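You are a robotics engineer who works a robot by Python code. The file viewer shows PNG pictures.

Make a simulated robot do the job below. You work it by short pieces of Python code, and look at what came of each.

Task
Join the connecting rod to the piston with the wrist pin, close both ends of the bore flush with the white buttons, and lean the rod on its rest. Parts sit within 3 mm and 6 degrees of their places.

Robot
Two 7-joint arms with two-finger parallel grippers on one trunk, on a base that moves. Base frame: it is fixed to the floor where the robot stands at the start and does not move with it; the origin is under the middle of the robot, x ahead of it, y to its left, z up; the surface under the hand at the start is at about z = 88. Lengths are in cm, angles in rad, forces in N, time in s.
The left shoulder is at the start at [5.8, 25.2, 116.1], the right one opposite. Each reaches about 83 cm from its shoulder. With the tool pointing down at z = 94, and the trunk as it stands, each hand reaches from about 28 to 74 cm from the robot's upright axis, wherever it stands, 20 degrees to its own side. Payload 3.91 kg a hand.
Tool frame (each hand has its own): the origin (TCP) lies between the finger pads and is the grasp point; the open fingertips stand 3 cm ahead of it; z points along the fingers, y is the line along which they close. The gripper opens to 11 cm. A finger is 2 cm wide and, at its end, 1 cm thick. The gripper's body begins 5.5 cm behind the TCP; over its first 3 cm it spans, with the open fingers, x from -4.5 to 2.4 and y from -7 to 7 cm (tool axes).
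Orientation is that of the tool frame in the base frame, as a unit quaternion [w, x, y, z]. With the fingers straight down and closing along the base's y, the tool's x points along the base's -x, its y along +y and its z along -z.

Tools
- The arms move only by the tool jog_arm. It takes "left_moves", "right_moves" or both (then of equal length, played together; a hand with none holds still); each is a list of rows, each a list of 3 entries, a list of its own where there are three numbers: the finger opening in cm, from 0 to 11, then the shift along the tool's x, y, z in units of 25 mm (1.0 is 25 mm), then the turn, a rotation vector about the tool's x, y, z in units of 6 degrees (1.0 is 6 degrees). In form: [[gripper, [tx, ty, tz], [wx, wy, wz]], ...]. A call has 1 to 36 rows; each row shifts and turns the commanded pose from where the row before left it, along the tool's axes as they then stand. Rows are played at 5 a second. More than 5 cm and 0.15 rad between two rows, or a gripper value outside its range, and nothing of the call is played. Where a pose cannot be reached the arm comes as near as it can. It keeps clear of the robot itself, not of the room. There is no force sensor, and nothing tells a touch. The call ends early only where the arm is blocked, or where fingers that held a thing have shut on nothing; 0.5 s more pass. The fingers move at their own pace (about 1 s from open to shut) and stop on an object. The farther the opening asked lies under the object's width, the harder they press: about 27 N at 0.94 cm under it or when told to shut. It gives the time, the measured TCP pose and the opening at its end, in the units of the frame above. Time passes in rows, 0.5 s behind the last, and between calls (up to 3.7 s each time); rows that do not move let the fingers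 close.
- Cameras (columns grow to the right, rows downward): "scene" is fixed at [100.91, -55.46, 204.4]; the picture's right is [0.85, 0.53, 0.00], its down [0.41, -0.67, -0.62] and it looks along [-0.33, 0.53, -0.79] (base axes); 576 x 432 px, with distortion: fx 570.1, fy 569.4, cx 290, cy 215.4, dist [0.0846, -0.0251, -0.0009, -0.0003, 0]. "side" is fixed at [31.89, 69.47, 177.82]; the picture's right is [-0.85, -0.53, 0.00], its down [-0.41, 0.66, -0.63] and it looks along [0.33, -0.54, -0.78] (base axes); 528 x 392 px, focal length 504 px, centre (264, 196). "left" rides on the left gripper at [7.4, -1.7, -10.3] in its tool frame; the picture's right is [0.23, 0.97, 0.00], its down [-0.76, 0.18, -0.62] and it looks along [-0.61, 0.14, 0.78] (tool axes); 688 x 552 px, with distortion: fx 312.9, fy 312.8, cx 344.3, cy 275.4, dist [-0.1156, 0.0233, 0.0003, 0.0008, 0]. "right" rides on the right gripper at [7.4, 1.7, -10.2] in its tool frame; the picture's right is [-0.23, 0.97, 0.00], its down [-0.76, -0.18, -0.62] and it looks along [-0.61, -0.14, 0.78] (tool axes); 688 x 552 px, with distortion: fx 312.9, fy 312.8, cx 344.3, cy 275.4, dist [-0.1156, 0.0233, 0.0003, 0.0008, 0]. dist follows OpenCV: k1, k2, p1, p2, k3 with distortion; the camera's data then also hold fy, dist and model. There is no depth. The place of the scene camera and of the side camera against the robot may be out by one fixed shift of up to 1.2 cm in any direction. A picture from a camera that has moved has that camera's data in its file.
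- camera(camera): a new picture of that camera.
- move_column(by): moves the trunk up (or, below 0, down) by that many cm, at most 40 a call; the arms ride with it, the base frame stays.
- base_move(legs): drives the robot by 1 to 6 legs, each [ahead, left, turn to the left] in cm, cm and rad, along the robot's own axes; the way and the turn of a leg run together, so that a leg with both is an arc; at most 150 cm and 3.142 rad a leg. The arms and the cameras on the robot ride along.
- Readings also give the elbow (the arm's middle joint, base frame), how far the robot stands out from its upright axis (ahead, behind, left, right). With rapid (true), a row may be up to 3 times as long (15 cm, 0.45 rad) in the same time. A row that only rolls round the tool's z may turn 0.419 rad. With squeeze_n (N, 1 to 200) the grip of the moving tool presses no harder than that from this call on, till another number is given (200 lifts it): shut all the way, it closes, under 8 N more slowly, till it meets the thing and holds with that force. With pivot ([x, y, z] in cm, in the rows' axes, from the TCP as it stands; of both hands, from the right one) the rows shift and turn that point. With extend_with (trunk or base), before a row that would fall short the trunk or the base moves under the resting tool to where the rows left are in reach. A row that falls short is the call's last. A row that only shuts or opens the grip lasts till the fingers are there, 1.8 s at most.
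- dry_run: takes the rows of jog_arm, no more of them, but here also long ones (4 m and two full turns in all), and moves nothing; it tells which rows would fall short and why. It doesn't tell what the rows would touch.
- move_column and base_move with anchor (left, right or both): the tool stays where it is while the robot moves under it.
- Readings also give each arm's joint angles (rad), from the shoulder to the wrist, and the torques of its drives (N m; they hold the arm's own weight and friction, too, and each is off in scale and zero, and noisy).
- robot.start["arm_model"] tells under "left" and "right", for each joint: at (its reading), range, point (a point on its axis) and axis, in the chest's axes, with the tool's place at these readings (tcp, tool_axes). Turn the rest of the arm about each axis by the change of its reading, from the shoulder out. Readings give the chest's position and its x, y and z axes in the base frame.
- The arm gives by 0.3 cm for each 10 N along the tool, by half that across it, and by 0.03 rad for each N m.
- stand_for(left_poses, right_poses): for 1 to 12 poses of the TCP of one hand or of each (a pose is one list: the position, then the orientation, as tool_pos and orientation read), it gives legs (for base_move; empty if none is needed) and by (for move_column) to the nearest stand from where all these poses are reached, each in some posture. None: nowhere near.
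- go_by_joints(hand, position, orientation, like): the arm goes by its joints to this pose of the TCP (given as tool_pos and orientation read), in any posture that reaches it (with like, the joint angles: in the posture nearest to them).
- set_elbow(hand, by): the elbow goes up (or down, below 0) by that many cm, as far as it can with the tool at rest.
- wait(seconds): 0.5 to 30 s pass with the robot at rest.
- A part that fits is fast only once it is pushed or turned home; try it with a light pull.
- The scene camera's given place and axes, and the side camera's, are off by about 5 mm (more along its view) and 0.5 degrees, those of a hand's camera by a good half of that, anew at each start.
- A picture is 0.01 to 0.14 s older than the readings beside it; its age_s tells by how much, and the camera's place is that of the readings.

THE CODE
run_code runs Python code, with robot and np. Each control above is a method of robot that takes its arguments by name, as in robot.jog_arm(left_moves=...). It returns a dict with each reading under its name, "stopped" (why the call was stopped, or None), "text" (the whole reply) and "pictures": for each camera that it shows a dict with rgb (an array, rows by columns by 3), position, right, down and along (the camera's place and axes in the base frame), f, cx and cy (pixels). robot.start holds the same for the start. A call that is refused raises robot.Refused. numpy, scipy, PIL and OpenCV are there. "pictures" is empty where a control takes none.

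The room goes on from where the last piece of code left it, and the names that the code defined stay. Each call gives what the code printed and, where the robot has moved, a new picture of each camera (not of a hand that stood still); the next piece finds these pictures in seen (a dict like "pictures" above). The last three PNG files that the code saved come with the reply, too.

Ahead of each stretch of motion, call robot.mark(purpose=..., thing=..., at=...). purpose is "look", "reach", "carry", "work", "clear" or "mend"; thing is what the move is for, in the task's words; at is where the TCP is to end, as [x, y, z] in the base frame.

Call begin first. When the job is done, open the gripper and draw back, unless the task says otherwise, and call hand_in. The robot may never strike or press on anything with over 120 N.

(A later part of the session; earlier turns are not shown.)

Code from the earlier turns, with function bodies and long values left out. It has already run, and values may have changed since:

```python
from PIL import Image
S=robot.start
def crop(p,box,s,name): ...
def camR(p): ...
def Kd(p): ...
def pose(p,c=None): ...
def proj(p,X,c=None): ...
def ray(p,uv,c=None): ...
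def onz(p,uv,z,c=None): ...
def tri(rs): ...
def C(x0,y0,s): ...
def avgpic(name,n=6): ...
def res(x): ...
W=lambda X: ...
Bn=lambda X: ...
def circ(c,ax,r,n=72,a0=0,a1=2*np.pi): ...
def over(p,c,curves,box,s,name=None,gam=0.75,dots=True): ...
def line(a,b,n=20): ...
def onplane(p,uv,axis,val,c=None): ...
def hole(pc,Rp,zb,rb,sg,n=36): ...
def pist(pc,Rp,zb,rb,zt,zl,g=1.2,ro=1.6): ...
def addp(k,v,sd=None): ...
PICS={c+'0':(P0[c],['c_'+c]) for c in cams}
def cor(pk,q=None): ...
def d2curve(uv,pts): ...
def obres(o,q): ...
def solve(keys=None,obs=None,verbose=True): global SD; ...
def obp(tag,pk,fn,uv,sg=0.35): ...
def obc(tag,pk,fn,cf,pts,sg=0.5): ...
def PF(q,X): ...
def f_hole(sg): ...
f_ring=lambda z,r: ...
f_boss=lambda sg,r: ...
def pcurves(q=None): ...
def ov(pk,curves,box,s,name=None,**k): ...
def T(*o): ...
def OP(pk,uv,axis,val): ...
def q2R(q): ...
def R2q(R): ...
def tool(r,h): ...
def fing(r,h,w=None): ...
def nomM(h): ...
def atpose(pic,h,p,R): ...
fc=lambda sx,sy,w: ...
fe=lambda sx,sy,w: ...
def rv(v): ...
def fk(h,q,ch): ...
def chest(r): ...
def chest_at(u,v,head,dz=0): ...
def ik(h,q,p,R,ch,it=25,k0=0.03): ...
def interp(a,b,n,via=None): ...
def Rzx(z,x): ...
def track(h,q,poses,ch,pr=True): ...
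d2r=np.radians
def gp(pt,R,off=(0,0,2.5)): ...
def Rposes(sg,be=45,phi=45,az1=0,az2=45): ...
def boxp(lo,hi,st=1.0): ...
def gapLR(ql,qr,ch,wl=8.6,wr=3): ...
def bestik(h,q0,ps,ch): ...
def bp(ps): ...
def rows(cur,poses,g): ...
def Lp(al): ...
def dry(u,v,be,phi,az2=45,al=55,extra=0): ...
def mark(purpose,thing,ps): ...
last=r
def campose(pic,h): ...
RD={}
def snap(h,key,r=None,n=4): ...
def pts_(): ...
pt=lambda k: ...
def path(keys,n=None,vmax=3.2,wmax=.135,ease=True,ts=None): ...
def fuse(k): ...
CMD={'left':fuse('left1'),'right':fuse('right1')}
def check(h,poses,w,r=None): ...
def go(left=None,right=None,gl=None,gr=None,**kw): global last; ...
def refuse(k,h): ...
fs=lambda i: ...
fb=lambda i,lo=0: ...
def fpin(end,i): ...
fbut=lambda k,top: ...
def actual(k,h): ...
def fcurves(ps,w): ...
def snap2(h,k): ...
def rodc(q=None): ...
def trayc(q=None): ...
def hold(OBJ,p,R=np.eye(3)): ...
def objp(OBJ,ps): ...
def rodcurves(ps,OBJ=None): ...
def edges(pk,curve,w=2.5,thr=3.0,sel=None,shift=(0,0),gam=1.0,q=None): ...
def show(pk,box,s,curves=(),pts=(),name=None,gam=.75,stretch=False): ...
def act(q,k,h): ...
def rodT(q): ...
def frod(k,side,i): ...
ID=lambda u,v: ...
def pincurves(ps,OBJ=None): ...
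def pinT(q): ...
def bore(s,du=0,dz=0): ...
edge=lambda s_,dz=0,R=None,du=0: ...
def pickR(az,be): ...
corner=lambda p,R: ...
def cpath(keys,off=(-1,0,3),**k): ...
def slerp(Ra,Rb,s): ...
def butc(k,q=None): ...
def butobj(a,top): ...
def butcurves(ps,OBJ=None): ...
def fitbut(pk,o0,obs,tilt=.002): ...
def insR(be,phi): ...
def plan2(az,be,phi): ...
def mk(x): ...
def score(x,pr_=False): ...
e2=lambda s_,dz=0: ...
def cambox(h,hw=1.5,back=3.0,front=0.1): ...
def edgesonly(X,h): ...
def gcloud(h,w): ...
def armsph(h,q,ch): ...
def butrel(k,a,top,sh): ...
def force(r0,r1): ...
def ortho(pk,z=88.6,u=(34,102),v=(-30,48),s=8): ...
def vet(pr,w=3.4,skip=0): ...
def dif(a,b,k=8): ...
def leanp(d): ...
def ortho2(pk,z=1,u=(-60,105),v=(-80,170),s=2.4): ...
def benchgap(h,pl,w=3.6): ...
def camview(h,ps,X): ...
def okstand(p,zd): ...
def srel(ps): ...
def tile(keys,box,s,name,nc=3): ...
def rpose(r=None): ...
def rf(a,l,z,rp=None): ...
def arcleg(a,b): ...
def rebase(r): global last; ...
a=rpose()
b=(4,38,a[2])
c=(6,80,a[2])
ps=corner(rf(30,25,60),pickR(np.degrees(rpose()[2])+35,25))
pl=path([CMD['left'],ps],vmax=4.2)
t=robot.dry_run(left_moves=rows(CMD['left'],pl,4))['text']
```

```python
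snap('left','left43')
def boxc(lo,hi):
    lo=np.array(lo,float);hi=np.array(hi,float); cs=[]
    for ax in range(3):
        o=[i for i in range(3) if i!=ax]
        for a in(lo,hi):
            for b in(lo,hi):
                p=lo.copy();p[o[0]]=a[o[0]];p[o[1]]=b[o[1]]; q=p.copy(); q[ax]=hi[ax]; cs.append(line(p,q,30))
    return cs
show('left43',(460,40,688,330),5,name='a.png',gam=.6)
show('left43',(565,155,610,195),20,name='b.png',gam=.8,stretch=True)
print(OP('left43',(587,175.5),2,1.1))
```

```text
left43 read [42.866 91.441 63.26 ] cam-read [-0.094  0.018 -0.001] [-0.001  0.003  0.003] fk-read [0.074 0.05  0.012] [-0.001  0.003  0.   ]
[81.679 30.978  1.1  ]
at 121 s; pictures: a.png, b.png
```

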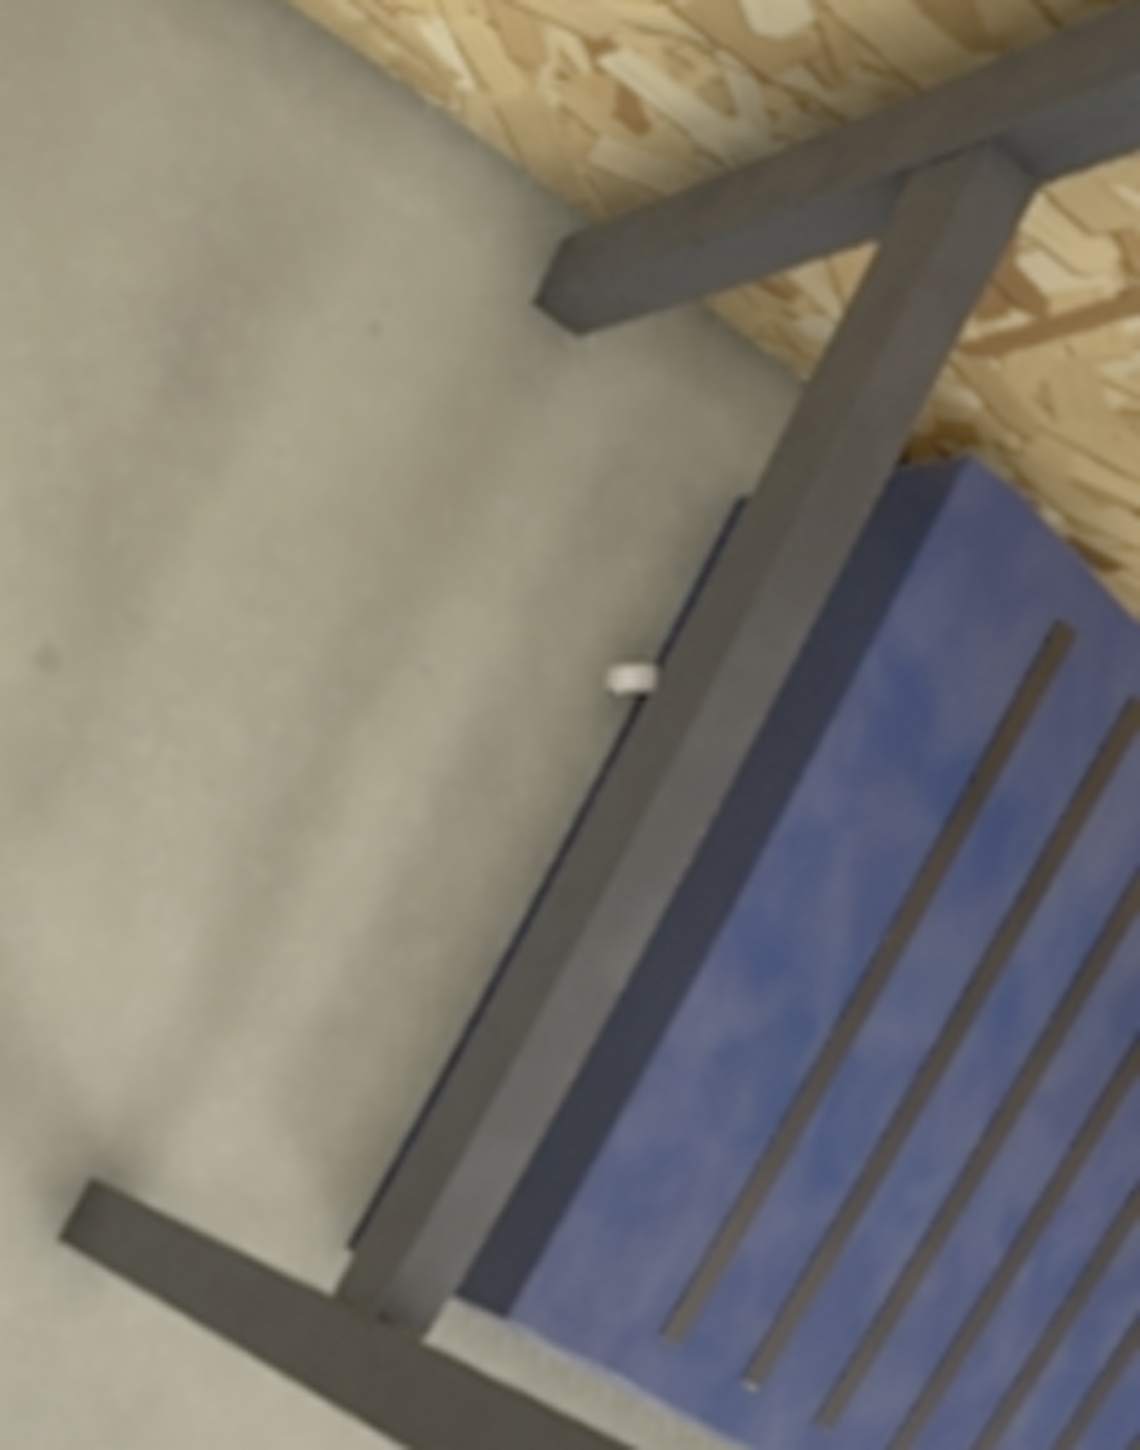

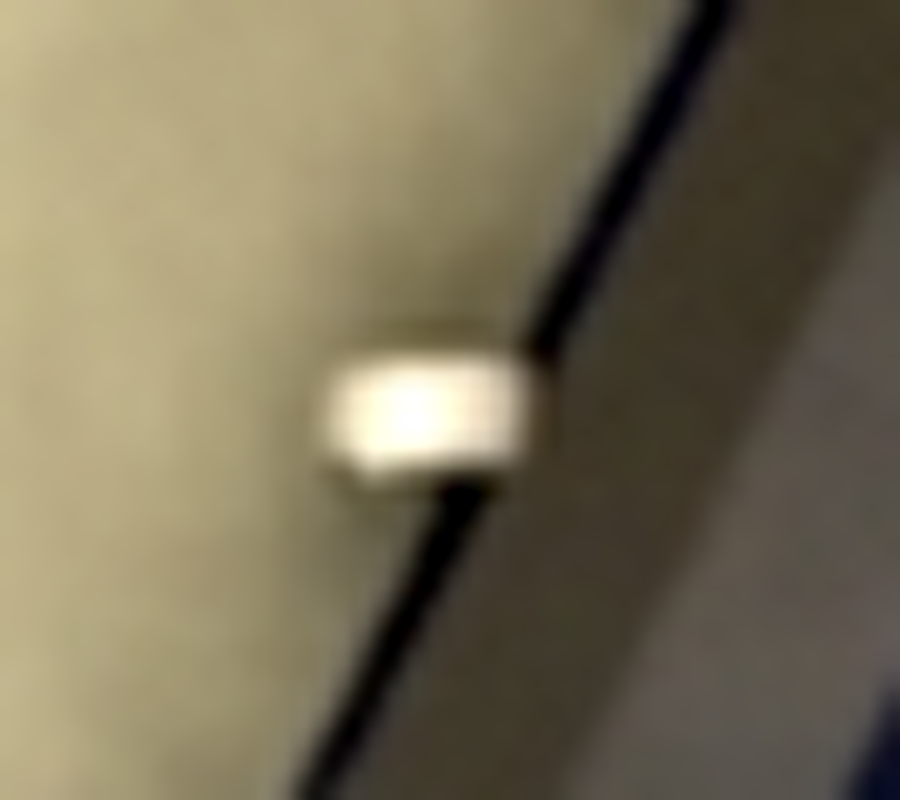

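```python
Q=lambda x,y:(460+x/5,40+y/5)
print('pallet bottom',OP('left43',Q(738,498),2,0),OP('left43',Q(350,1245),2,0))
print('leg',OP('left43',Q(568,237),2,0),OP('left43',Q(533,302),2,0),OP('left43',Q(580,335),2,0),OP('left43',Q(92,1180),2,0),OP('left43',Q(59,1238),2,0))
vp=OP('left43',Q(738,498),2,0)[1]
print('pallet top',OP('left43',Q(970,455),1,vp),OP('left43',Q(508,1318),1,vp))
ul=OP('left43',Q(533,302),2,0)[0]
print('bar',OP('left43',Q(905,180),0,ul),OP('left43',Q(992,143),0,ul),OP('left43',Q(1040,182),0,ul))
Q2=lambda x,y:(380+x/11,265+y/11)
print(OP('left42',Q2(645,345),2,0),OP('left42',Q2(745,603),1,vp),[OP('left42',Q2(*q),0,ul) for q in((995,362),(1022,425),(1000,505))])
```

```text
pallet bottom [93.34  29.319  0.   ] [47.887 29.079  0.   ]
leg [99.038 45.743  0.   ] [95.245 45.928  0.   ] [95.295 42.606  0.   ] [44.773 45.753  0.   ] [41.218 45.846  0.   ]
pallet top [93.426 29.319 12.45 ] [47.765 29.319 12.608]
bar [95.245 45.23  19.072] [95.245 45.456 22.443] [95.245 42.707 22.454]
[93.283 29.086  0.   ] [93.183 29.319 12.355] [array([95.245, 44.805, 19.323]), array([95.245, 44.598, 21.558]), array([95.245, 41.861, 21.613])]
at 121 s; pictures: none, as the robot has not moved
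```

```python
a=rpose(); b=(53,104,d2r(-122)); leg=arcleg(a,b); print(leg)
def arcpts(a,leg,n=10):
    p=np.array(a,float); o=[p.copy()]
    for i in range(n*10):
        p[:2]+=(rv([0,0,p[2]+leg[2]/n/20])@[leg[0],leg[1],0])[:2]/n/10; p[2]+=leg[2]/n/10
        if i%10==9:o.append(p.copy())
    return o
for p in arcpts(a,leg,6): print(np.round(p,1),[np.round(rf(*q,0,tuple(p))[:2]) for q in((25,53),(34,27),(20,-62),(-28,20),(-28,-20))])
```

```text
[-9.762511293661644, 59.52769822589029, -1.7433292519943295]
[ 5.9 79.7 -0.4] [array([ 49., 119.]), array([48., 92.]), array([ 1., 15.]), array([-12., 109.]), array([-28.,  72.])]
[ 9.5 89.1 -0.7] [array([ 62., 115.]), array([53., 89.]), array([-14.,  28.]), array([  0., 122.]), array([-25.,  91.])]
[15.7 97.  -1. ] [array([ 73., 107.]), array([57., 84.]), array([-24.,  45.]), array([ 16., 131.]), array([-17., 109.])]
[ 23.8 102.8  -1.3] [array([82., 95.]), array([60., 79.]), array([-29.,  65.]), array([ 34., 136.]), array([ -4., 123.])]
[ 33.3 106.1  -1.5] [array([87., 82.]), array([61., 73.]), array([-28.,  85.]), array([ 53., 135.]), array([ 13., 134.])]
[ 43.3 106.5  -1.8] [array([88., 68.]), array([60., 67.]), array([-22., 104.]), array([ 70., 128.]), array([ 31., 139.])]
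[ 53.  104.   -2.1] [array([85., 55.]), array([58., 61.]), array([-10., 120.]), array([ 85., 117.]), array([ 51., 138.])]
at 121 s; pictures: none, as the robot has not moved
```

```python
a=rpose(); b=(55,111,d2r(-122)); leg=arcleg(a,b)
mark('mend','white button',(rf(28,24,63,b),None))
r=robot.base_move(legs=[leg]); rebase(r)
if not r['stopped']:
    mark('mend','white button',(CMD['left'][0]-[0,0,22],None))
    rebase(robot.move_column(by=-22))
```

```text
127.1 None robot [ 53.965 111.331  -2.109] out [44.2, 28.2, 53.0, 62.3] chest [ 51.827 107.989 116.95 ] [-0.0643, -0.4078, 0.9108] [-42.2, 9.2]
left [59.742 72.694 63.45 ] elbow [79.928 66.145 98.24 ] [1.325, 0.73, -2.115, 1.986, 0.237, -1.358, -0.7] 4.0
right [ 10.581  95.382 107.73 ] elbow [ -3.839 122.584 118.02 ] [2.044, 1.213, -1.215, 2.37, -1.4, 1.778, 1.218] 3.41
130.4 None robot [ 53.974 111.327  -2.109] out [44.3, 32.4, 54.5, 62.1] chest [ 49.468 103.991  95.61 ] [-0.0972, -0.6191, 0.7793] [-20.2, 31.2]
left [59.905 72.563 41.32 ] elbow [85.832 71.094 71.17 ] [0.998, 0.84, -1.522, 2.046, -0.009, -1.45, -1.038] 4.0
right [10.694 95.207 85.93 ] elbow [ -5.963 117.834  89.92 ] [1.798, 1.138, -0.602, 2.508, -1.368, 2.009, 1.346] 3.41
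at 130 s; pictures: scene, right, left, side
```

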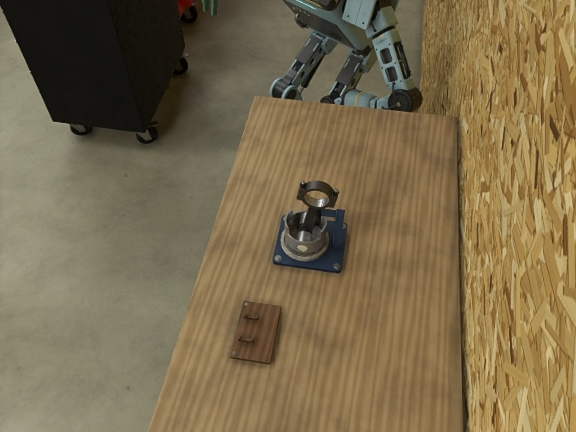

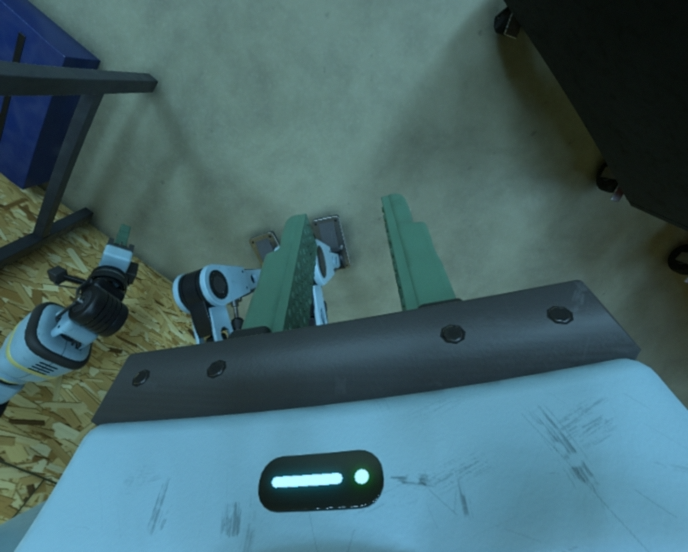

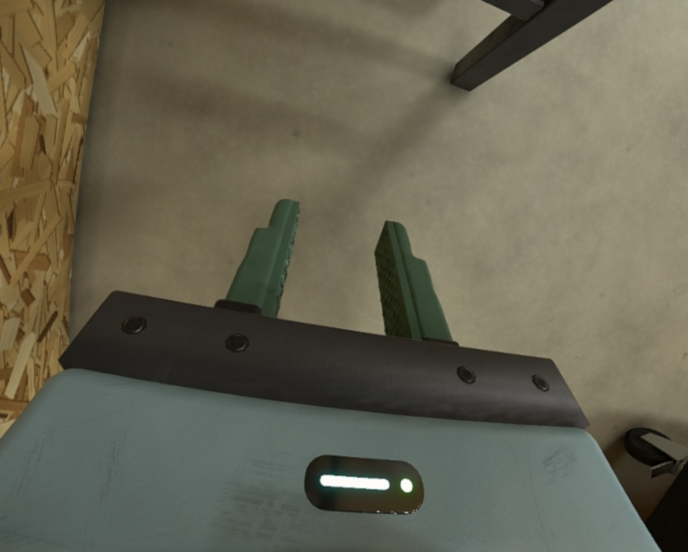

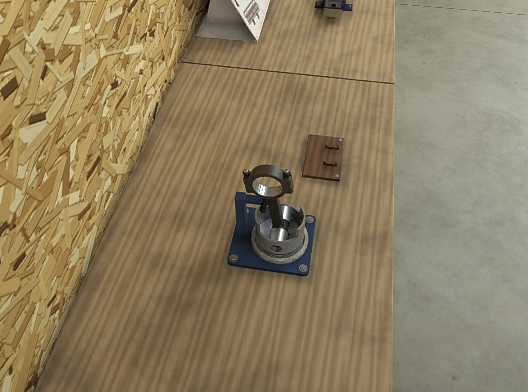

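```python
snap('right','right44'); snap('scene','scene44')
def armov(pk,h,r,half=60,s=7):
    q=r[h+'_joint angles']; p,R,pts,ax=fk(h,q,chest(r)); w=pts[5]
    uv=proj(PICS[pk][0],W((w*.7+p*.3)[None]),cor(pk))[0]; H,Wd=PICS[pk][0]['rgb'].shape[:2]
    x=int(np.clip(uv[0],half,Wd-half));y=int(np.clip(uv[1],half,H-half))
    cam=Bn(PICS[pk][0]['position'])
    def circ(c,rad,n=None):
        n=(c-cam) if n is None else n; M=Rzx(n,[.3,.5,.7]); t=np.linspace(0,6.28,50); return c+rad*(np.outer(np.cos(t),M[:,0])+np.outer(np.sin(t),M[:,1]))
    fa=(pts[4]-w)/np.linalg.norm(pts[4]-w)
    cs=[circ(w,5.2),line(w-ax[5]*4,w+ax[5]*4,9),line(w,w+fa*30,31),gcloud(h,r[h+'_gripper_width'])[::5]@R.T+p,circ(w+fa*13,5.5,fa)]
    return show(pk,(x-half,y-half,x+half,y+half),s,cs)
Image.fromarray(np.hstack([armov('right44','left',last,105,4),armov('scene42','right',RD['scene42'],105,4)])).save('a.png')
Image.fromarray(np.hstack([armov('side40','right',RD['side40'],84,5),armov('scene40','left',RD['scene40'],42,10)])).save('b.png')
print(cambox('left',1.1,2.7,-.2).min(0),cambox('left',1.1,2.7,-.2).max(0))
```

```text
right44 read [10.694 95.207 85.93 ] cam-read [ 0.022  0.227 -0.031] [ 0.002 -0.003 -0.003] fk-read [-0.198  0.066 -0.024] [ 0.001 -0.001 -0.001]
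[  6.434  -3.343 -13.049] [10.123 -0.462 -9.723]
at 130 s; pictures: a.png, b.png
```

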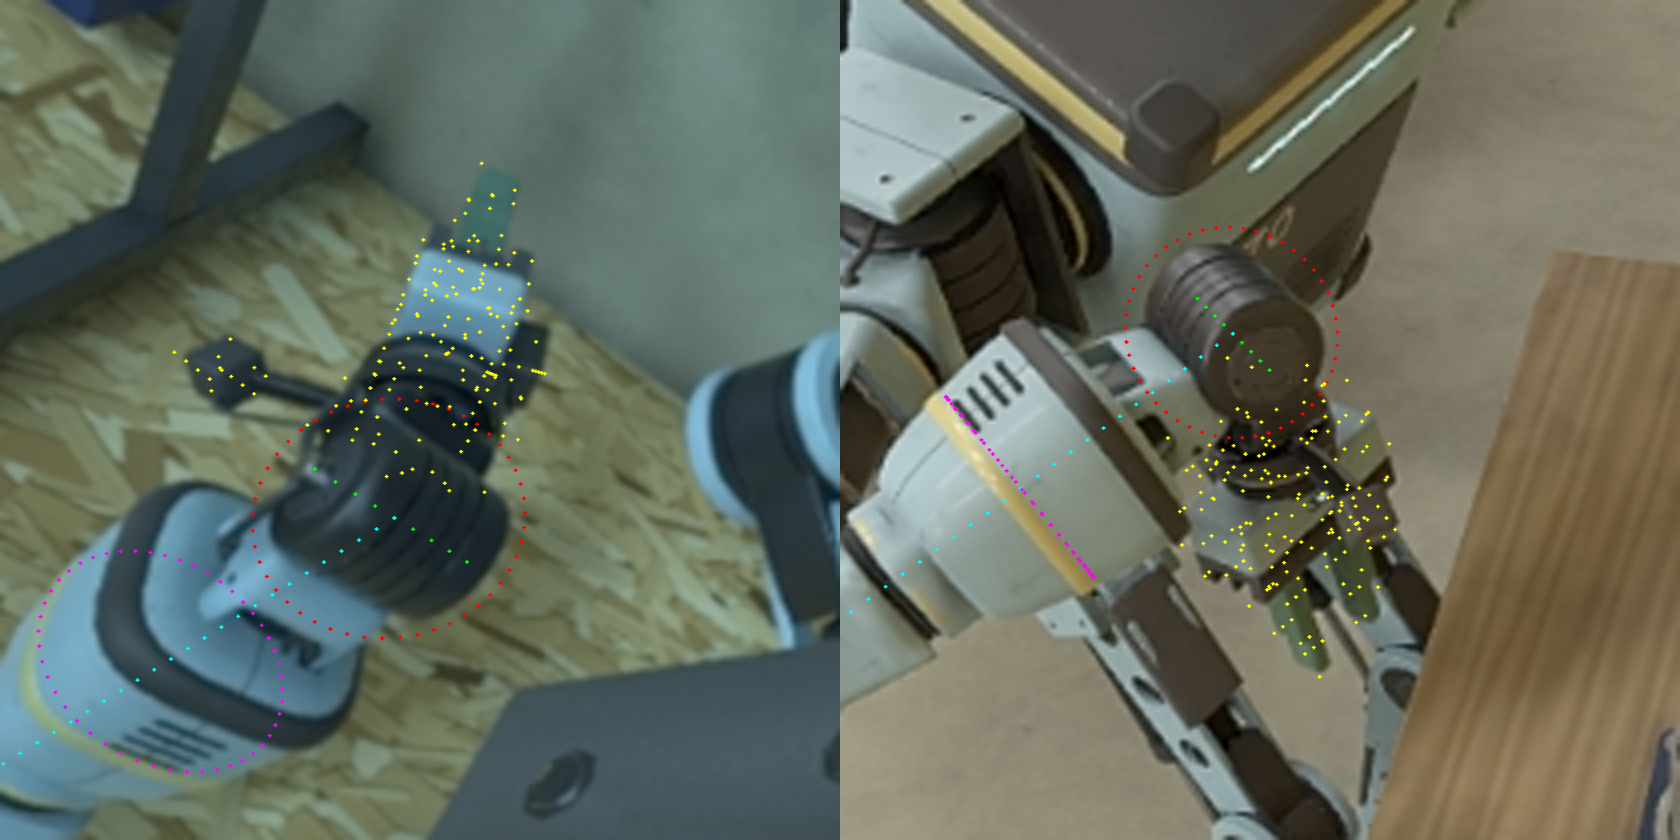

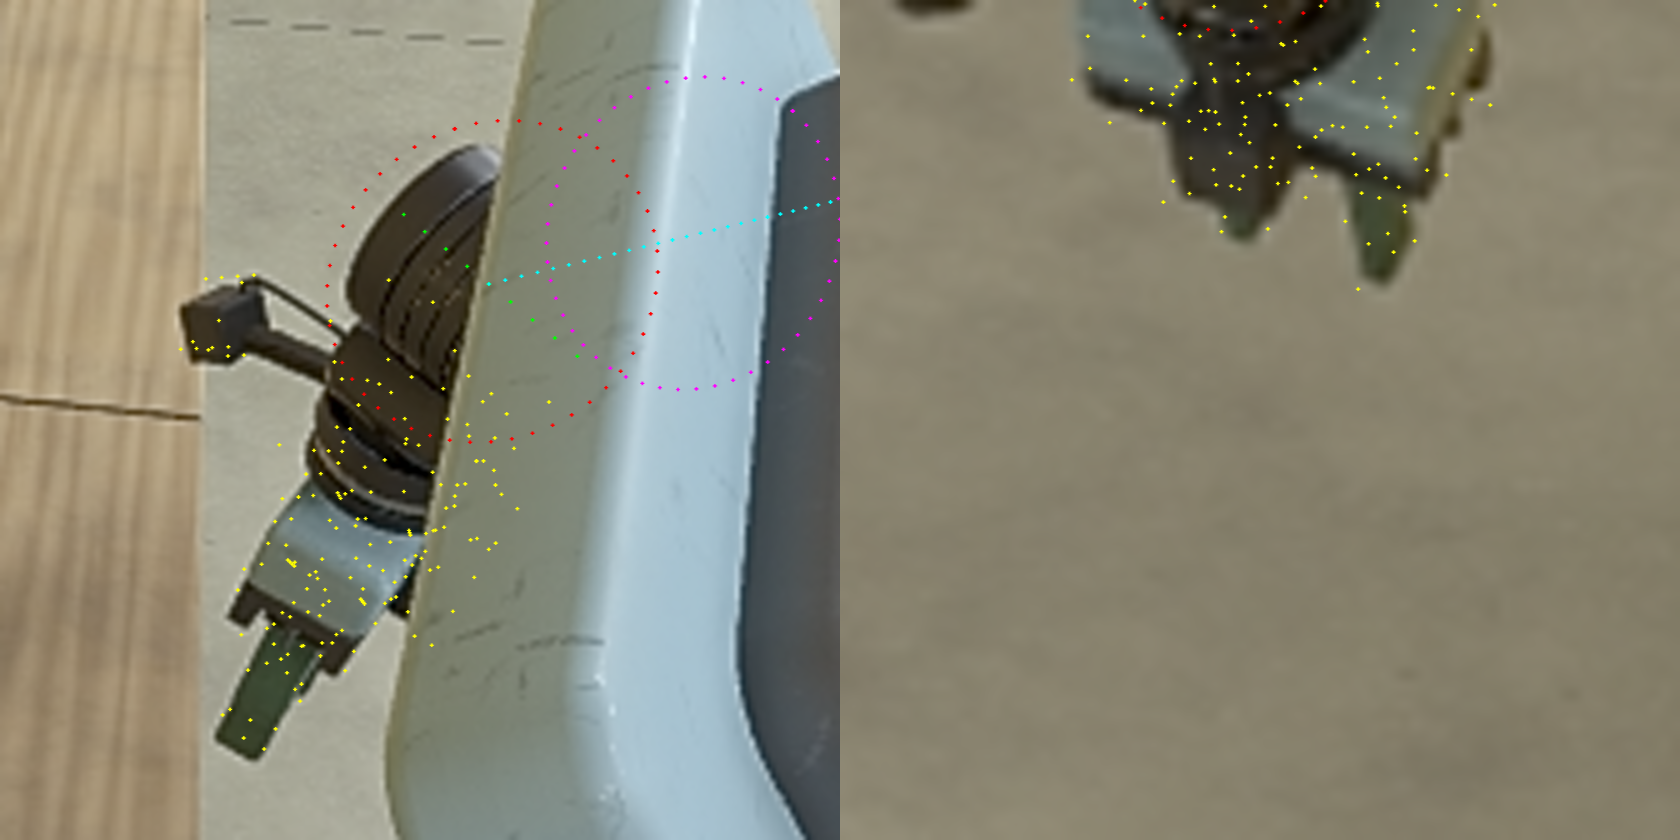

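```python
OBST=dict(pallet=([47.7,-40,0],[93.4,29.3,12.5]),bar=([44,42.4,19],[96,45.5,22.4]),legF=([41,42,0],[44.8,45.8,88]),legR=([95.2,42,0],[99,45.8,88]),top=([38,-200,78],[100,46.5,88.2]),wall=([99.8,-200,0],[200,300,300]),rear=([95.2,-100,15],[99,42,45]))
def bdist(X,b): 
    d=np.maximum(np.array(b[0])-X,X-np.array(b[1])); return np.linalg.norm(np.maximum(d,0),axis=1)+np.minimum(d.max(1),0)
def ringp(c,n,rad,m=20):
    M=Rzx(n,[.31,.53,.71]); t=np.arange(m)*2*np.pi/m; return c+rad*(np.outer(np.cos(t),M[:,0])+np.outer(np.sin(t),M[:,1]))
def armcloud(h,q,ch):
    p,R,pts,ax=fk(h,q,ch); w=pts[5]; fa=(pts[4]-w)/np.linalg.norm(pts[4]-w)
    c=[ringp(w+ax[5]*s,ax[5],3.2) for s in(-4,-2,0,2,4)]+[ringp(w+fa*s,fa,r_) for s,r_ in((3,4),(5,4),(6.3,5),(6.5,7),(8.5,7),(11,6.4),(13,6),(16,5),(20,4.5),(24,4.5))]+[ringp(w+R[:,2]*s,R[:,2],3.4) for s in(2,4)]
    c+=[ringp(pts[3]+ax[3]*s,ax[3],5.5) for s in(-5,0,5)]; ua=pts[3]-pts[1]; c+=[ringp(pts[1]+ua*s,ua,6.5) for s in(0,.2,.4,.6,.8)]
    return np.vstack(c)
def room(h,q,ch,w,pr=True):
    p,R,pts,_=fk(h,q,ch); g=gcloud(h,w)@R.T+p; a=armcloud(h,q,ch)
    o={k:(round(float(bdist(g,b).min()),1),round(float(bdist(a,b).min()),1)) for k,b in OBST.items()}
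    if pr: print({k:v for k,v in o.items() if min(v)<12},'elbow',np.round(pts[3]),'q',np.round(q,2))
    return o
def chestX(rp,a,z,pitch): return rf(a,0,z,rp),rv([0,0,rp[2]])@rv([0,d2r(pitch),0])
def follow(h,q,pl,chs):
    for (p,R),ch in zip(pl,chs): q,e=ik(h,q,p,R,ch)
    return q,e
def floorR(az,t,t2=0): return rv([0,d2r(t2),0])@rv([-d2r(t),0,0])@pickR(az,1e-3)
tip=lambda p,R:gp(p,R,(0,0,3))
rp2=(57,93,rpose()[2])
for az in(-90,-80,-70):
  for t in(8,11,14):
    R=floorR(az,t); ps=tip([81.6,31.5,.7],R); up=tip([81.6,31.5,27],R); pre=(up[0]+np.r_[np.array(rpose()[:2])-rp2[:2],0],R)
    pl=path([CMD['left'],pre]); q1,e=follow('left',last['left_joint angles'],pl,[chest(last)]*len(pl))
    n=8; q2,e=follow('left',q1,[(up[0]+(ps[0]-up[0])*i/n,R) for i in range(1,n+1)],[chestX(rp2,8.6+5.5*i/n,95.6-19.6*i/n,38.8+13.2*i/n) for i in range(1,n+1)])
    print(az,t,round(e,3),end=' '); room('left',q2,chestX(rp2,14.1,76,52),3.0)
room('left',q1,chestX(rp2,8.6,95.6,38.8),3.0);
```

```text
-90 8 0.0 {'pallet': (1.0, 6.6), 'bar': (5.0, 3.0), 'legR': (9.9, 5.3), 'wall': (12.4, 9.0), 'rear': (7.8, 5.3)} elbow [84. 48. 50.] q [ 1.28  0.77 -1.47  0.7   1.47 -0.31 -2.59]
-90 11 0.0 {'pallet': (1.2, 6.9), 'bar': (4.2, 1.6), 'legR': (9.4, 4.8), 'top': (59.0, 11.8), 'wall': (12.4, 8.5), 'rear': (7.8, 5.3)} elbow [84. 47. 51.] q [ 1.31  0.78 -1.6   0.75  1.28 -0.22 -2.31]
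-90 14 0.0 {'pallet': (1.2, 7.3), 'bar': (3.6, 0.6), 'legR': (9.0, 4.7), 'top': (59.0, 11.9), 'wall': (12.4, 8.0), 'rear': (7.8, 5.1)} elbow [85. 48. 51.] q [ 1.29  0.79 -1.59  0.79  0.91 -0.19 -1.95]
-80 8 0.0 {'pallet': (0.0, 6.6), 'bar': (4.5, 2.9), 'legR': (9.7, 5.2), 'wall': (12.1, 8.9), 'rear': (7.5, 5.3)} elbow [84. 48. 50.] q [ 1.26  0.76 -1.42  0.7   1.43 -0.33 -2.43]
-80 11 0.0 {'pallet': (0.5, 6.9), 'bar': (3.8, 1.6), 'legR': (9.4, 5.0), 'wall': (12.1, 8.4), 'rear': (7.5, 5.2)} elbow [84. 48. 50.] q [ 1.27  0.78 -1.52  0.75  1.25 -0.25 -2.17]
-80 14 0.0 {'pallet': (0.8, 7.3), 'bar': (3.2, 0.5), 'legR': (9.1, 4.7), 'wall': (12.1, 7.9), 'rear': (7.5, 5.0)} elbow [85. 48. 51.] q [ 1.26  0.79 -1.52  0.79  0.92 -0.21 -1.84]
-70 8 0.0 {'pallet': (-0.8, 6.6), 'bar': (4.1, 2.7), 'legR': (9.9, 5.1), 'wall': (11.8, 8.9), 'rear': (7.2, 5.3)} elbow [84. 48. 50.] q [ 1.24  0.76 -1.36  0.7   1.4  -0.34 -2.26]
-70 11 0.0 {'pallet': (-0.3, 6.9), 'bar': (3.4, 1.7), 'legR': (9.6, 4.8), 'wall': (11.8, 8.3), 'rear': (7.2, 5.1)} elbow [85. 48. 50.] q [ 1.25  0.78 -1.45  0.75  1.23 -0.27 -2.02]
-70 14 0.0 {'pallet': (0.1, 7.3), 'bar': (2.9, 0.5), 'legR': (9.4, 4.5), 'wall': (11.8, 7.8), 'rear': (7.2, 4.9)} elbow [85. 49. 50.] q [ 1.23  0.79 -1.46  0.79  0.93 -0.23 -1.72]
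{'bar': (10.1, 21.5), 'legR': (9.2, 0.8), 'top': (32.5, -1.4), 'wall': (11.6, 2.6), 'rear': (7.0, 7.7)} elbow [90. 50. 75.] q [ 1.15  0.95 -1.52  1.07  0.89 -0.39 -1.62]
at 130 s; pictures: none, as the robot has not moved
```

```python
def chD(rp,d): return chestX(rp,8.6+5.5*d/20.2,95.6-19.6*d/20.2,38.8+13.2*d/20.2)
rp1=rpose(); rp2=(53,91.5,rp1[2]); R=floorR(-88,10)
p0,R0=CMD['left']; q=last['left_joint angles']
q,e=follow('left',q,[(p0-[0,0,i],R0) for i in range(1,11)],[chD(rp1,i) for i in range(1,11)]); room('left',q,chD(rp1,10),4); room('left',q,chD(rp2,10),4)
s0=(p0+[rp2[0]-rp1[0],rp2[1]-rp1[1],-10],R0); pl=path([s0,tip([60,40,26.5],R),tip([68,32.5,23],R)])
for i,ps in enumerate(pl):
    q,e=ik('left',q,*ps,chD(rp2,10))
    if i%3==2 or i==len(pl)-1: room('left',q,chD(rp2,10),3.2)
q,e=follow('left',q,[(pl[-1][0]-[0,0,i],R) for i in range(1,11)],[chD(rp2,10.2+i) for i in range(1,11)]); print('crouched'); room('left',q,chD(rp2,20.2),3.2)
pl=path([tip([68,32.5,13],R),tip([81.6,31.8,5],R),tip([81.6,31.5,.7],R)])
for i,ps in enumerate(pl):
    q,e=ik('left',q,*ps,chD(rp2,20.2))
    if i%3==2 or i==len(pl)-1: print(round(e,3),end=' '); room('left',q,chD(rp2,20.2),3.2)
```

```text
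{'wall': (34.1, 6.4)} elbow [86. 72. 61.] q [ 0.96  0.84 -1.42  2.07 -0.1  -1.46 -1.08]
{'bar': (8.2, 24.1), 'legF': (10.7, 15.1), 'legR': (31.4, 6.2), 'top': (31.0, 7.7), 'wall': (35.1, 7.4)} elbow [85. 52. 61.] q [ 0.96  0.84 -1.42  2.07 -0.1  -1.46 -1.08]
{'bar': (4.9, 22.6), 'legF': (8.7, 10.4), 'legR': (30.0, 4.2), 'top': (32.2, 5.0), 'wall': (34.6, 7.0)} elbow [86. 48. 64.] q [ 1.1   0.94 -1.32  1.96  0.27 -1.2  -1.29]
{'bar': (5.3, 20.2), 'legF': (11.2, 13.7), 'legR': (27.6, 3.7), 'top': (34.2, 3.4), 'wall': (32.1, 7.4)} elbow [86. 46. 66.] q [ 1.21  0.98 -1.29  1.7   0.61 -0.97 -1.6 ]
{'pallet': (10.9, 28.9), 'bar': (8.8, 18.1), 'legR': (21.9, 2.8), 'top': (36.6, 2.5), 'wall': (25.9, 6.1)} elbow [87. 46. 67.] q [ 1.2   1.03 -1.3   1.51  0.7  -0.77 -1.75]
crouched
{'pallet': (2.2, 19.0), 'bar': (3.6, 8.5), 'legR': (21.9, 2.0), 'top': (46.6, 8.8), 'wall': (25.9, 5.9), 'rear': (21.3, 8.1)} elbow [87. 45. 57.] q [ 1.23  1.07 -1.25  1.58  0.64 -0.77 -1.7 ]
0.0 {'pallet': (1.9, 17.2), 'bar': (3.4, 6.9), 'legR': (14.3, 0.8), 'top': (48.5, 8.5), 'wall': (18.0, 3.7), 'rear': (13.4, 5.6)} elbow [89. 46. 59.] q [ 1.16  1.14 -1.29  1.46  0.71 -0.56 -1.79]
0.0 {'pallet': (1.5, 12.2), 'bar': (3.6, 3.5), 'legR': (9.5, 2.6), 'top': (53.5, 9.4), 'wall': (12.5, 5.3), 'rear': (7.9, 3.8)} elbow [87. 47. 56.] q [ 1.17  1.05 -1.39  1.14  0.93 -0.32 -2.02]
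0.0 {'pallet': (1.1, 6.8), 'bar': (4.4, 2.4), 'legR': (9.5, 6.5), 'top': (58.9, 11.0), 'wall': (12.3, 10.5), 'rear': (7.7, 5.9)} elbow [82. 47. 51.] q [ 1.23  0.82 -1.53  0.73  1.55 -0.2  -2.6 ]
at 130 s; pictures: none, as the robot has not moved
```

```python
def swivel(h,q,ps,ch,dz):
    q=np.array(q,float); z0=fk(h,q,ch)[2][3][2]
    for i in range(200):
        tp,tR,pts,ax=fk(h,q,ch)
        if (pts[3][2]-z0)*np.sign(dz)>=abs(dz): break
        J=np.r_[np.cross(ax,tp-pts).T/30,ax.T]; nv=np.linalg.svd(J)[2][-1]; s=np.sign((fk(h,q+nv*.01,ch)[2][3][2]-pts[3][2])*dz)
        q,_=ik(h,q+nv*s*.03,*ps,ch,k0=0)
    return q
def sweep(h,q,pl,chs,w,name=''):
    o={k:[99,99] for k in OBST}; em=0
    for ps,ch in zip(pl,chs):
        q,e=ik(h,q,*ps,ch); em=max(em,e); x=room(h,q,ch,w,False)
        for k in o: o[k]=[min(o[k][0],x[k][0]),min(o[k][1],x[k][1])]
    print(name,'err %.3f'%em,{k:v for k,v in o.items() if min(v)<9},'elbow',np.round(fk(h,q,ch)[2][3]),np.round(q,2)); return q
for rp2,dz in(((50,91,rp1[2]),0),((50,91,rp1[2]),-6),((52,91,d2r(-126)),0),((50,89,rp1[2]),-4)):
    print(rp2,dz)
    q=last['left_joint angles']; q=sweep('left',q,[(p0-[0,0,i],R0) for i in range(1,12)],[chD(rp1,i) for i in range(1,12)],4,'crouch')
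    s0=(p0+[rp2[0]-rp1[0],rp2[1]-rp1[1],-11],R0)
    q,e=ik('left',q,*s0,chD(rp2,11))
    if dz: q=swivel('left',q,s0,chD(rp2,11),dz)
    pl=path([s0,tip([58,40,26],R),tip([64,33,17],R)]); q=sweep('left',q,pl,[chD(rp2,11)]*99,3.2,'in')
    q=sweep('left',q,[(pl[-1][0]-[0,0,i],R) for i in range(1,10)],[chD(rp2,11.2+i) for i in range(1,10)],3.2,'crouch')
    pl=path([tip([64,33,8],R),tip([81.6,32,4],R)]); q=sweep('left',q,pl,[chD(rp2,20.2)]*99,3.2,'along')
    q=sweep('left',q,[tip([81.6,31.5,.7],R)],[chD(rp2,20.2)],3.2,'down')
```

```text
(50, 91, np.float64(-2.1089724354387527)) 0
crouch err 0.000 {'wall': [34.1, 6.4]} elbow [86. 72. 60.] [ 0.96  0.84 -1.41  2.07 -0.11 -1.46 -1.08]
in err 0.000 {'pallet': [5.4, 23.1], 'bar': [3.7, 12.1], 'legF': [5.8, 8.0], 'legR': [25.8, 5.7], 'top': [31.9, 3.5]} elbow [81. 47. 62.] [ 1.17  0.9  -1.31  1.33  0.66 -0.7  -1.75]
crouch err 0.000 {'pallet': [2.6, 14.2], 'bar': [2.5, 4.0], 'legR': [25.8, 7.6], 'top': [43.6, 5.2]} elbow [81. 46. 54.] [ 1.21  0.93 -1.27  1.4   0.59 -0.7  -1.7 ]
along err 0.000 {'pallet': [1.6, 10.1], 'bar': [2.5, 2.3], 'legR': [9.3, 5.1], 'rear': [7.7, 5.6]} elbow [83. 46. 55.] [ 1.23  0.99 -1.58  0.96  1.23 -0.17 -2.24]
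down err 0.000 {'pallet': [1.1, 6.8], 'bar': [4.4, 2.6], 'legR': [9.5, 7.0], 'rear': [7.7, 6.4]} elbow [80. 48. 51.] [ 1.16  0.82 -1.44  0.66  1.86 -0.2  -2.98]
(50, 91, np.float64(-2.1089724354387527)) -6
crouch err 0.000 {'wall': [34.1, 6.4]} elbow [86. 72. 60.] [ 0.96  0.84 -1.41  2.07 -0.11 -1.46 -1.08]
in err 0.000 {'pallet': [5.4, 23.1], 'bar': [3.7, 12.1], 'legF': [5.8, 7.9]} elbow [80. 58. 55.] [ 0.71  0.58 -0.34  1.33  0.43 -0.97 -2.33]
crouch err 0.000 {'pallet': [2.6, 14.2], 'bar': [2.5, 4.0], 'legR': [25.8, 8.9]} elbow [81. 54. 48.] [ 0.81  0.71 -0.52  1.4   0.48 -0.9  -2.16]
along err 0.000 {'pallet': [1.6, 10.1], 'bar': [2.5, 2.7], 'legR': [9.2, 4.8], 'rear': [7.7, 5.1]} elbow [85. 52. 52.] [ 0.84  0.89 -0.75  0.96  1.09 -0.42 -2.61]
down err 0.000 {'pallet': [1.1, 6.8], 'bar': [4.4, 1.9], 'legR': [9.5, 6.5], 'rear': [7.7, 6.2]} elbow [80. 51. 49.] [ 0.96  0.76 -0.8   0.66  1.36 -0.37 -2.96]
(52, 91, np.float64(-2.199114857512855)) 0
crouch err 0.000 {'wall': [34.1, 6.4]} elbow [86. 72. 60.] [ 0.96  0.84 -1.41  2.07 -0.11 -1.46 -1.08]
in err 0.000 {'pallet': [5.4, 23.1], 'bar': [3.7, 12.1], 'legF': [7.3, 8.8], 'legR': [25.8, 4.9], 'top': [31.9, 1.7]} elbow [81. 45. 63.] [ 1.11  0.95 -1.29  1.37  0.62 -0.67 -1.64]
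crouch err 0.000 {'pallet': [2.6, 14.2], 'bar': [2.5, 4.0], 'legR': [25.8, 7.1], 'top': [43.6, 3.6]} elbow [81. 44. 54.] [ 1.14  0.98 -1.24  1.43  0.56 -0.68 -1.59]
along err 0.000 {'pallet': [1.6, 10.1], 'bar': [2.5, 2.4], 'legR': [9.3, 4.7], 'top': [51.9, 8.2], 'rear': [7.7, 5.7]} elbow [83. 44. 55.] [ 1.14  1.03 -1.56  1.    0.99 -0.12 -1.92]
down err 0.000 {'pallet': [1.1, 6.8], 'bar': [4.4, 2.6], 'legR': [9.5, 8.8], 'rear': [7.7, 7.8]} elbow [76. 42. 52.] [ 1.41  0.8  -2.31  0.71  1.3   0.16 -1.7 ]
(50, 89, np.float64(-2.1089724354387527)) -4
crouch err 0.000 {'wall': [34.1, 6.4]} elbow [86. 72. 60.] [ 0.96  0.84 -1.41  2.07 -0.11 -1.46 -1.08]
in err 0.000 {'pallet': [5.4, 23.1], 'bar': [3.7, 12.1], 'legF': [5.9, 8.3]} elbow [81. 56. 56.] [ 0.68  0.63 -0.42  1.4   0.43 -0.95 -2.23]
crouch err 0.000 {'pallet': [2.6, 14.2], 'bar': [2.5, 4.0], 'legR': [25.8, 7.3]} elbow [82. 53. 48.] [ 0.77  0.73 -0.56  1.45  0.45 -0.89 -2.08]
along err 0.000 {'pallet': [1.6, 10.1], 'bar': [2.5, 2.5], 'legR': [9.2, 3.7], 'wall': [12.3, 8.3], 'rear': [7.7, 4.8]} elbow [86. 50. 53.] [ 0.8   0.93 -0.8   1.04  0.99 -0.39 -2.45]
down err 0.000 {'pallet': [1.1, 6.8], 'bar': [4.4, 2.3], 'legR': [9.5, 6.2], 'rear': [7.7, 5.7]} elbow [82. 49. 50.] [ 0.92  0.81 -0.91  0.77  1.27 -0.32 -2.76]
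at 130 s; pictures: none, as the robot has not moved
```

```python
mark('mend','white button',(CMD['left'][0]-[0,0,12],None))
r=robot.move_column(by=-12); rebase(r); room('left',r['left_joint angles'],chest(r),4)
a=rpose(); b=(51,91.5,a[2]); dd=np.r_[b[0]-a[0],b[1]-a[1],0]
o=room('left',r['left_joint angles'],(chest(r)[0]+dd,chest(r)[1]),4); o2=room('right',r['right_joint angles'],(chest(r)[0]+dd,chest(r)[1]),4)
if not r['stopped'] and min(min(v) for v in o.values())>4 and min(min(v) for v in o2.values())>4:
    mark('mend','white button',(CMD['left'][0]+dd,None)); r=robot.base_move(legs=[arcleg(a,b)]); rebase(r); room('left',r['left_joint angles'],chest(r),4)
```

```text
132.4 None robot [ 53.974 111.327  -2.109] out [48.2, 31.8, 55.1, 62.1] chest [ 47.48 100.62  82.52] [-0.1112, -0.7084, 0.697] [-8.2, 43.2]
left [59.85  72.801 29.36 ] elbow [87.828 75.367 56.43 ] [0.731, 0.824, -1.166, 2.138, -0.185, -1.484, -1.229] 4.0
right [ 9.36  93.081 69.9  ] elbow [ -7.387 115.163  74.91 ] [1.806, 1.14, -0.595, 2.508, -1.358, 2.011, 1.347] 3.41
{'wall': (34.2, 5.2)} elbow [88. 75. 56.] q [ 0.73  0.82 -1.17  2.14 -0.18 -1.48 -1.23]
{'bar': (6.8, 22.3), 'legF': (9.3, 13.8), 'legR': (33.4, 7.1), 'top': (32.8, 10.6), 'wall': (37.2, 8.2)} elbow [85. 55. 56.] q [ 0.73  0.82 -1.17  2.14 -0.18 -1.48 -1.23]
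{} elbow [-11.  95.  75.] q [ 1.81  1.14 -0.6   2.51 -1.36  2.01  1.35]
134.2 None robot [51.218 91.506 -2.113] out [48.2, 31.8, 55.0, 62.1] chest [44.56  80.844 82.48 ] [-0.1112, -0.7084, 0.697] [-8.2, 43.2]
left [56.927 52.94  29.36 ] elbow [85.4   55.877 56.19 ] [0.733, 0.822, -1.168, 2.135, -0.183, -1.482, -1.227] 4.0
right [ 6.338 73.347 69.82 ] elbow [-10.54   95.535  74.75 ] [1.805, 1.14, -0.595, 2.508, -1.36, 2.009, 1.347] 3.41
{'bar': (6.8, 22.3), 'legF': (9.3, 13.9), 'legR': (33.5, 7.2), 'top': (33.0, 10.7), 'wall': (37.2, 8.2)} elbow [85. 56. 56.] q [ 0.73  0.82 -1.17  2.13 -0.18 -1.48 -1.23]
at 134 s; pictures: scene, right, left, side
```

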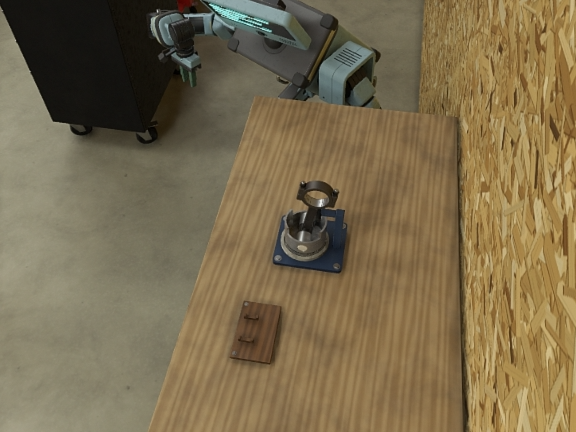

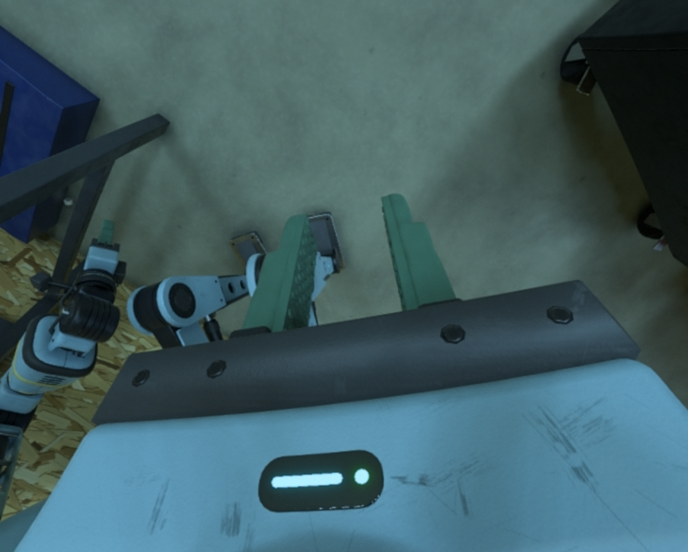

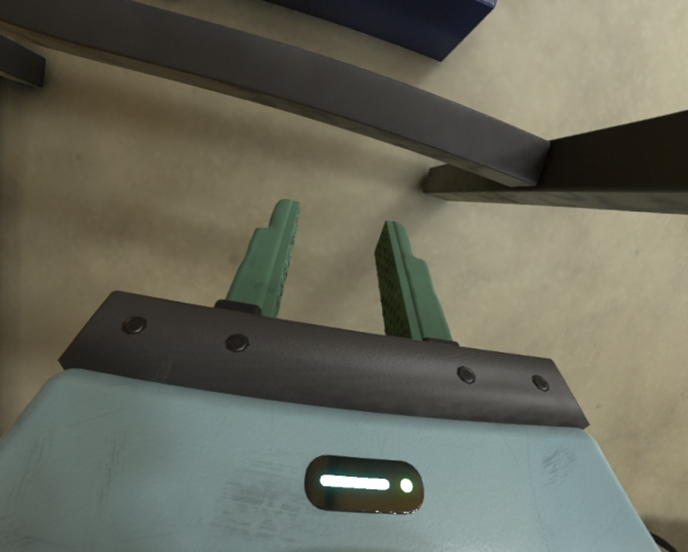

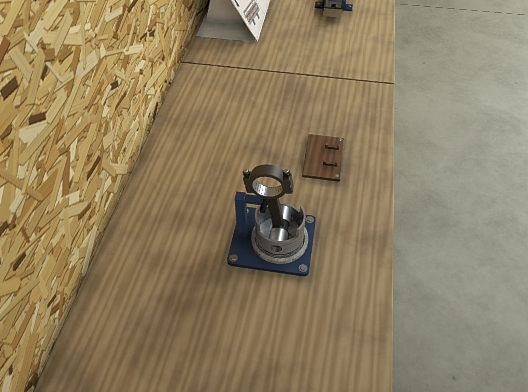

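```python
snap('left','left45'); snap('right','right45'); snap('scene','scene45')
OC=[np.vstack(boxc(*OBST[k])) for k in('pallet','bar','legF','legR')]
show('left45',(0,0,688,260),2,OC,name='a.png',gam=.6)
show('right45',(0,60,260,460),4,OC+[armcloud('left',last['left_joint angles'],chest(last))[::3]],name='b.png',gam=.55)
cp,cR=chest(last); cam=Bn(PICS['scene45'][0]['position'])
for uv in((302,50),(310,42),(205,10),(275,42)):
    d=OP('scene45',uv,2,0)-cam; t=((cp+cR[:,0]*3-cam)@cR[:,0])/(d@cR[:,0]); X=cam+t*d; print(X,cR.T@(X-cp))
print([OP('left45',q,0,44.8) for q in((551,140),(535,186),(505,187))],OP('left45',(441,61),2,0))
```

```text
left45 read [56.927 52.94  29.36 ] cam-read [-0.011  0.04  -0.038] [0.    0.001 0.001] fk-read [-0.031  0.01  -0.075] [ 0. -0. -0.]
right45 read [ 6.338 73.347 69.82 ] cam-read [0.031 0.175 0.04 ] [-0.     0.001 -0.002] fk-read [-0.064 -0.02  -0.006] [-0.001  0.002 -0.   ]
[ 67.081 -50.431 176.5  ] [  3.     86.774 137.991]
[ 69.821 -66.547 188.568] [  3.     97.406 155.306]
[ 26.781  43.911 117.971] [ 3.     3.726 54.008]
[ 59.998 -26.504 160.089] [  3.     68.403 114.443]
[array([44.8  , 42.474, 22.507]), array([44.8  , 45.618, 22.494]), array([44.8  , 45.627, 18.981])] [47.664 29.219  0.   ]
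at 134 s; pictures: a.png, b.png
```

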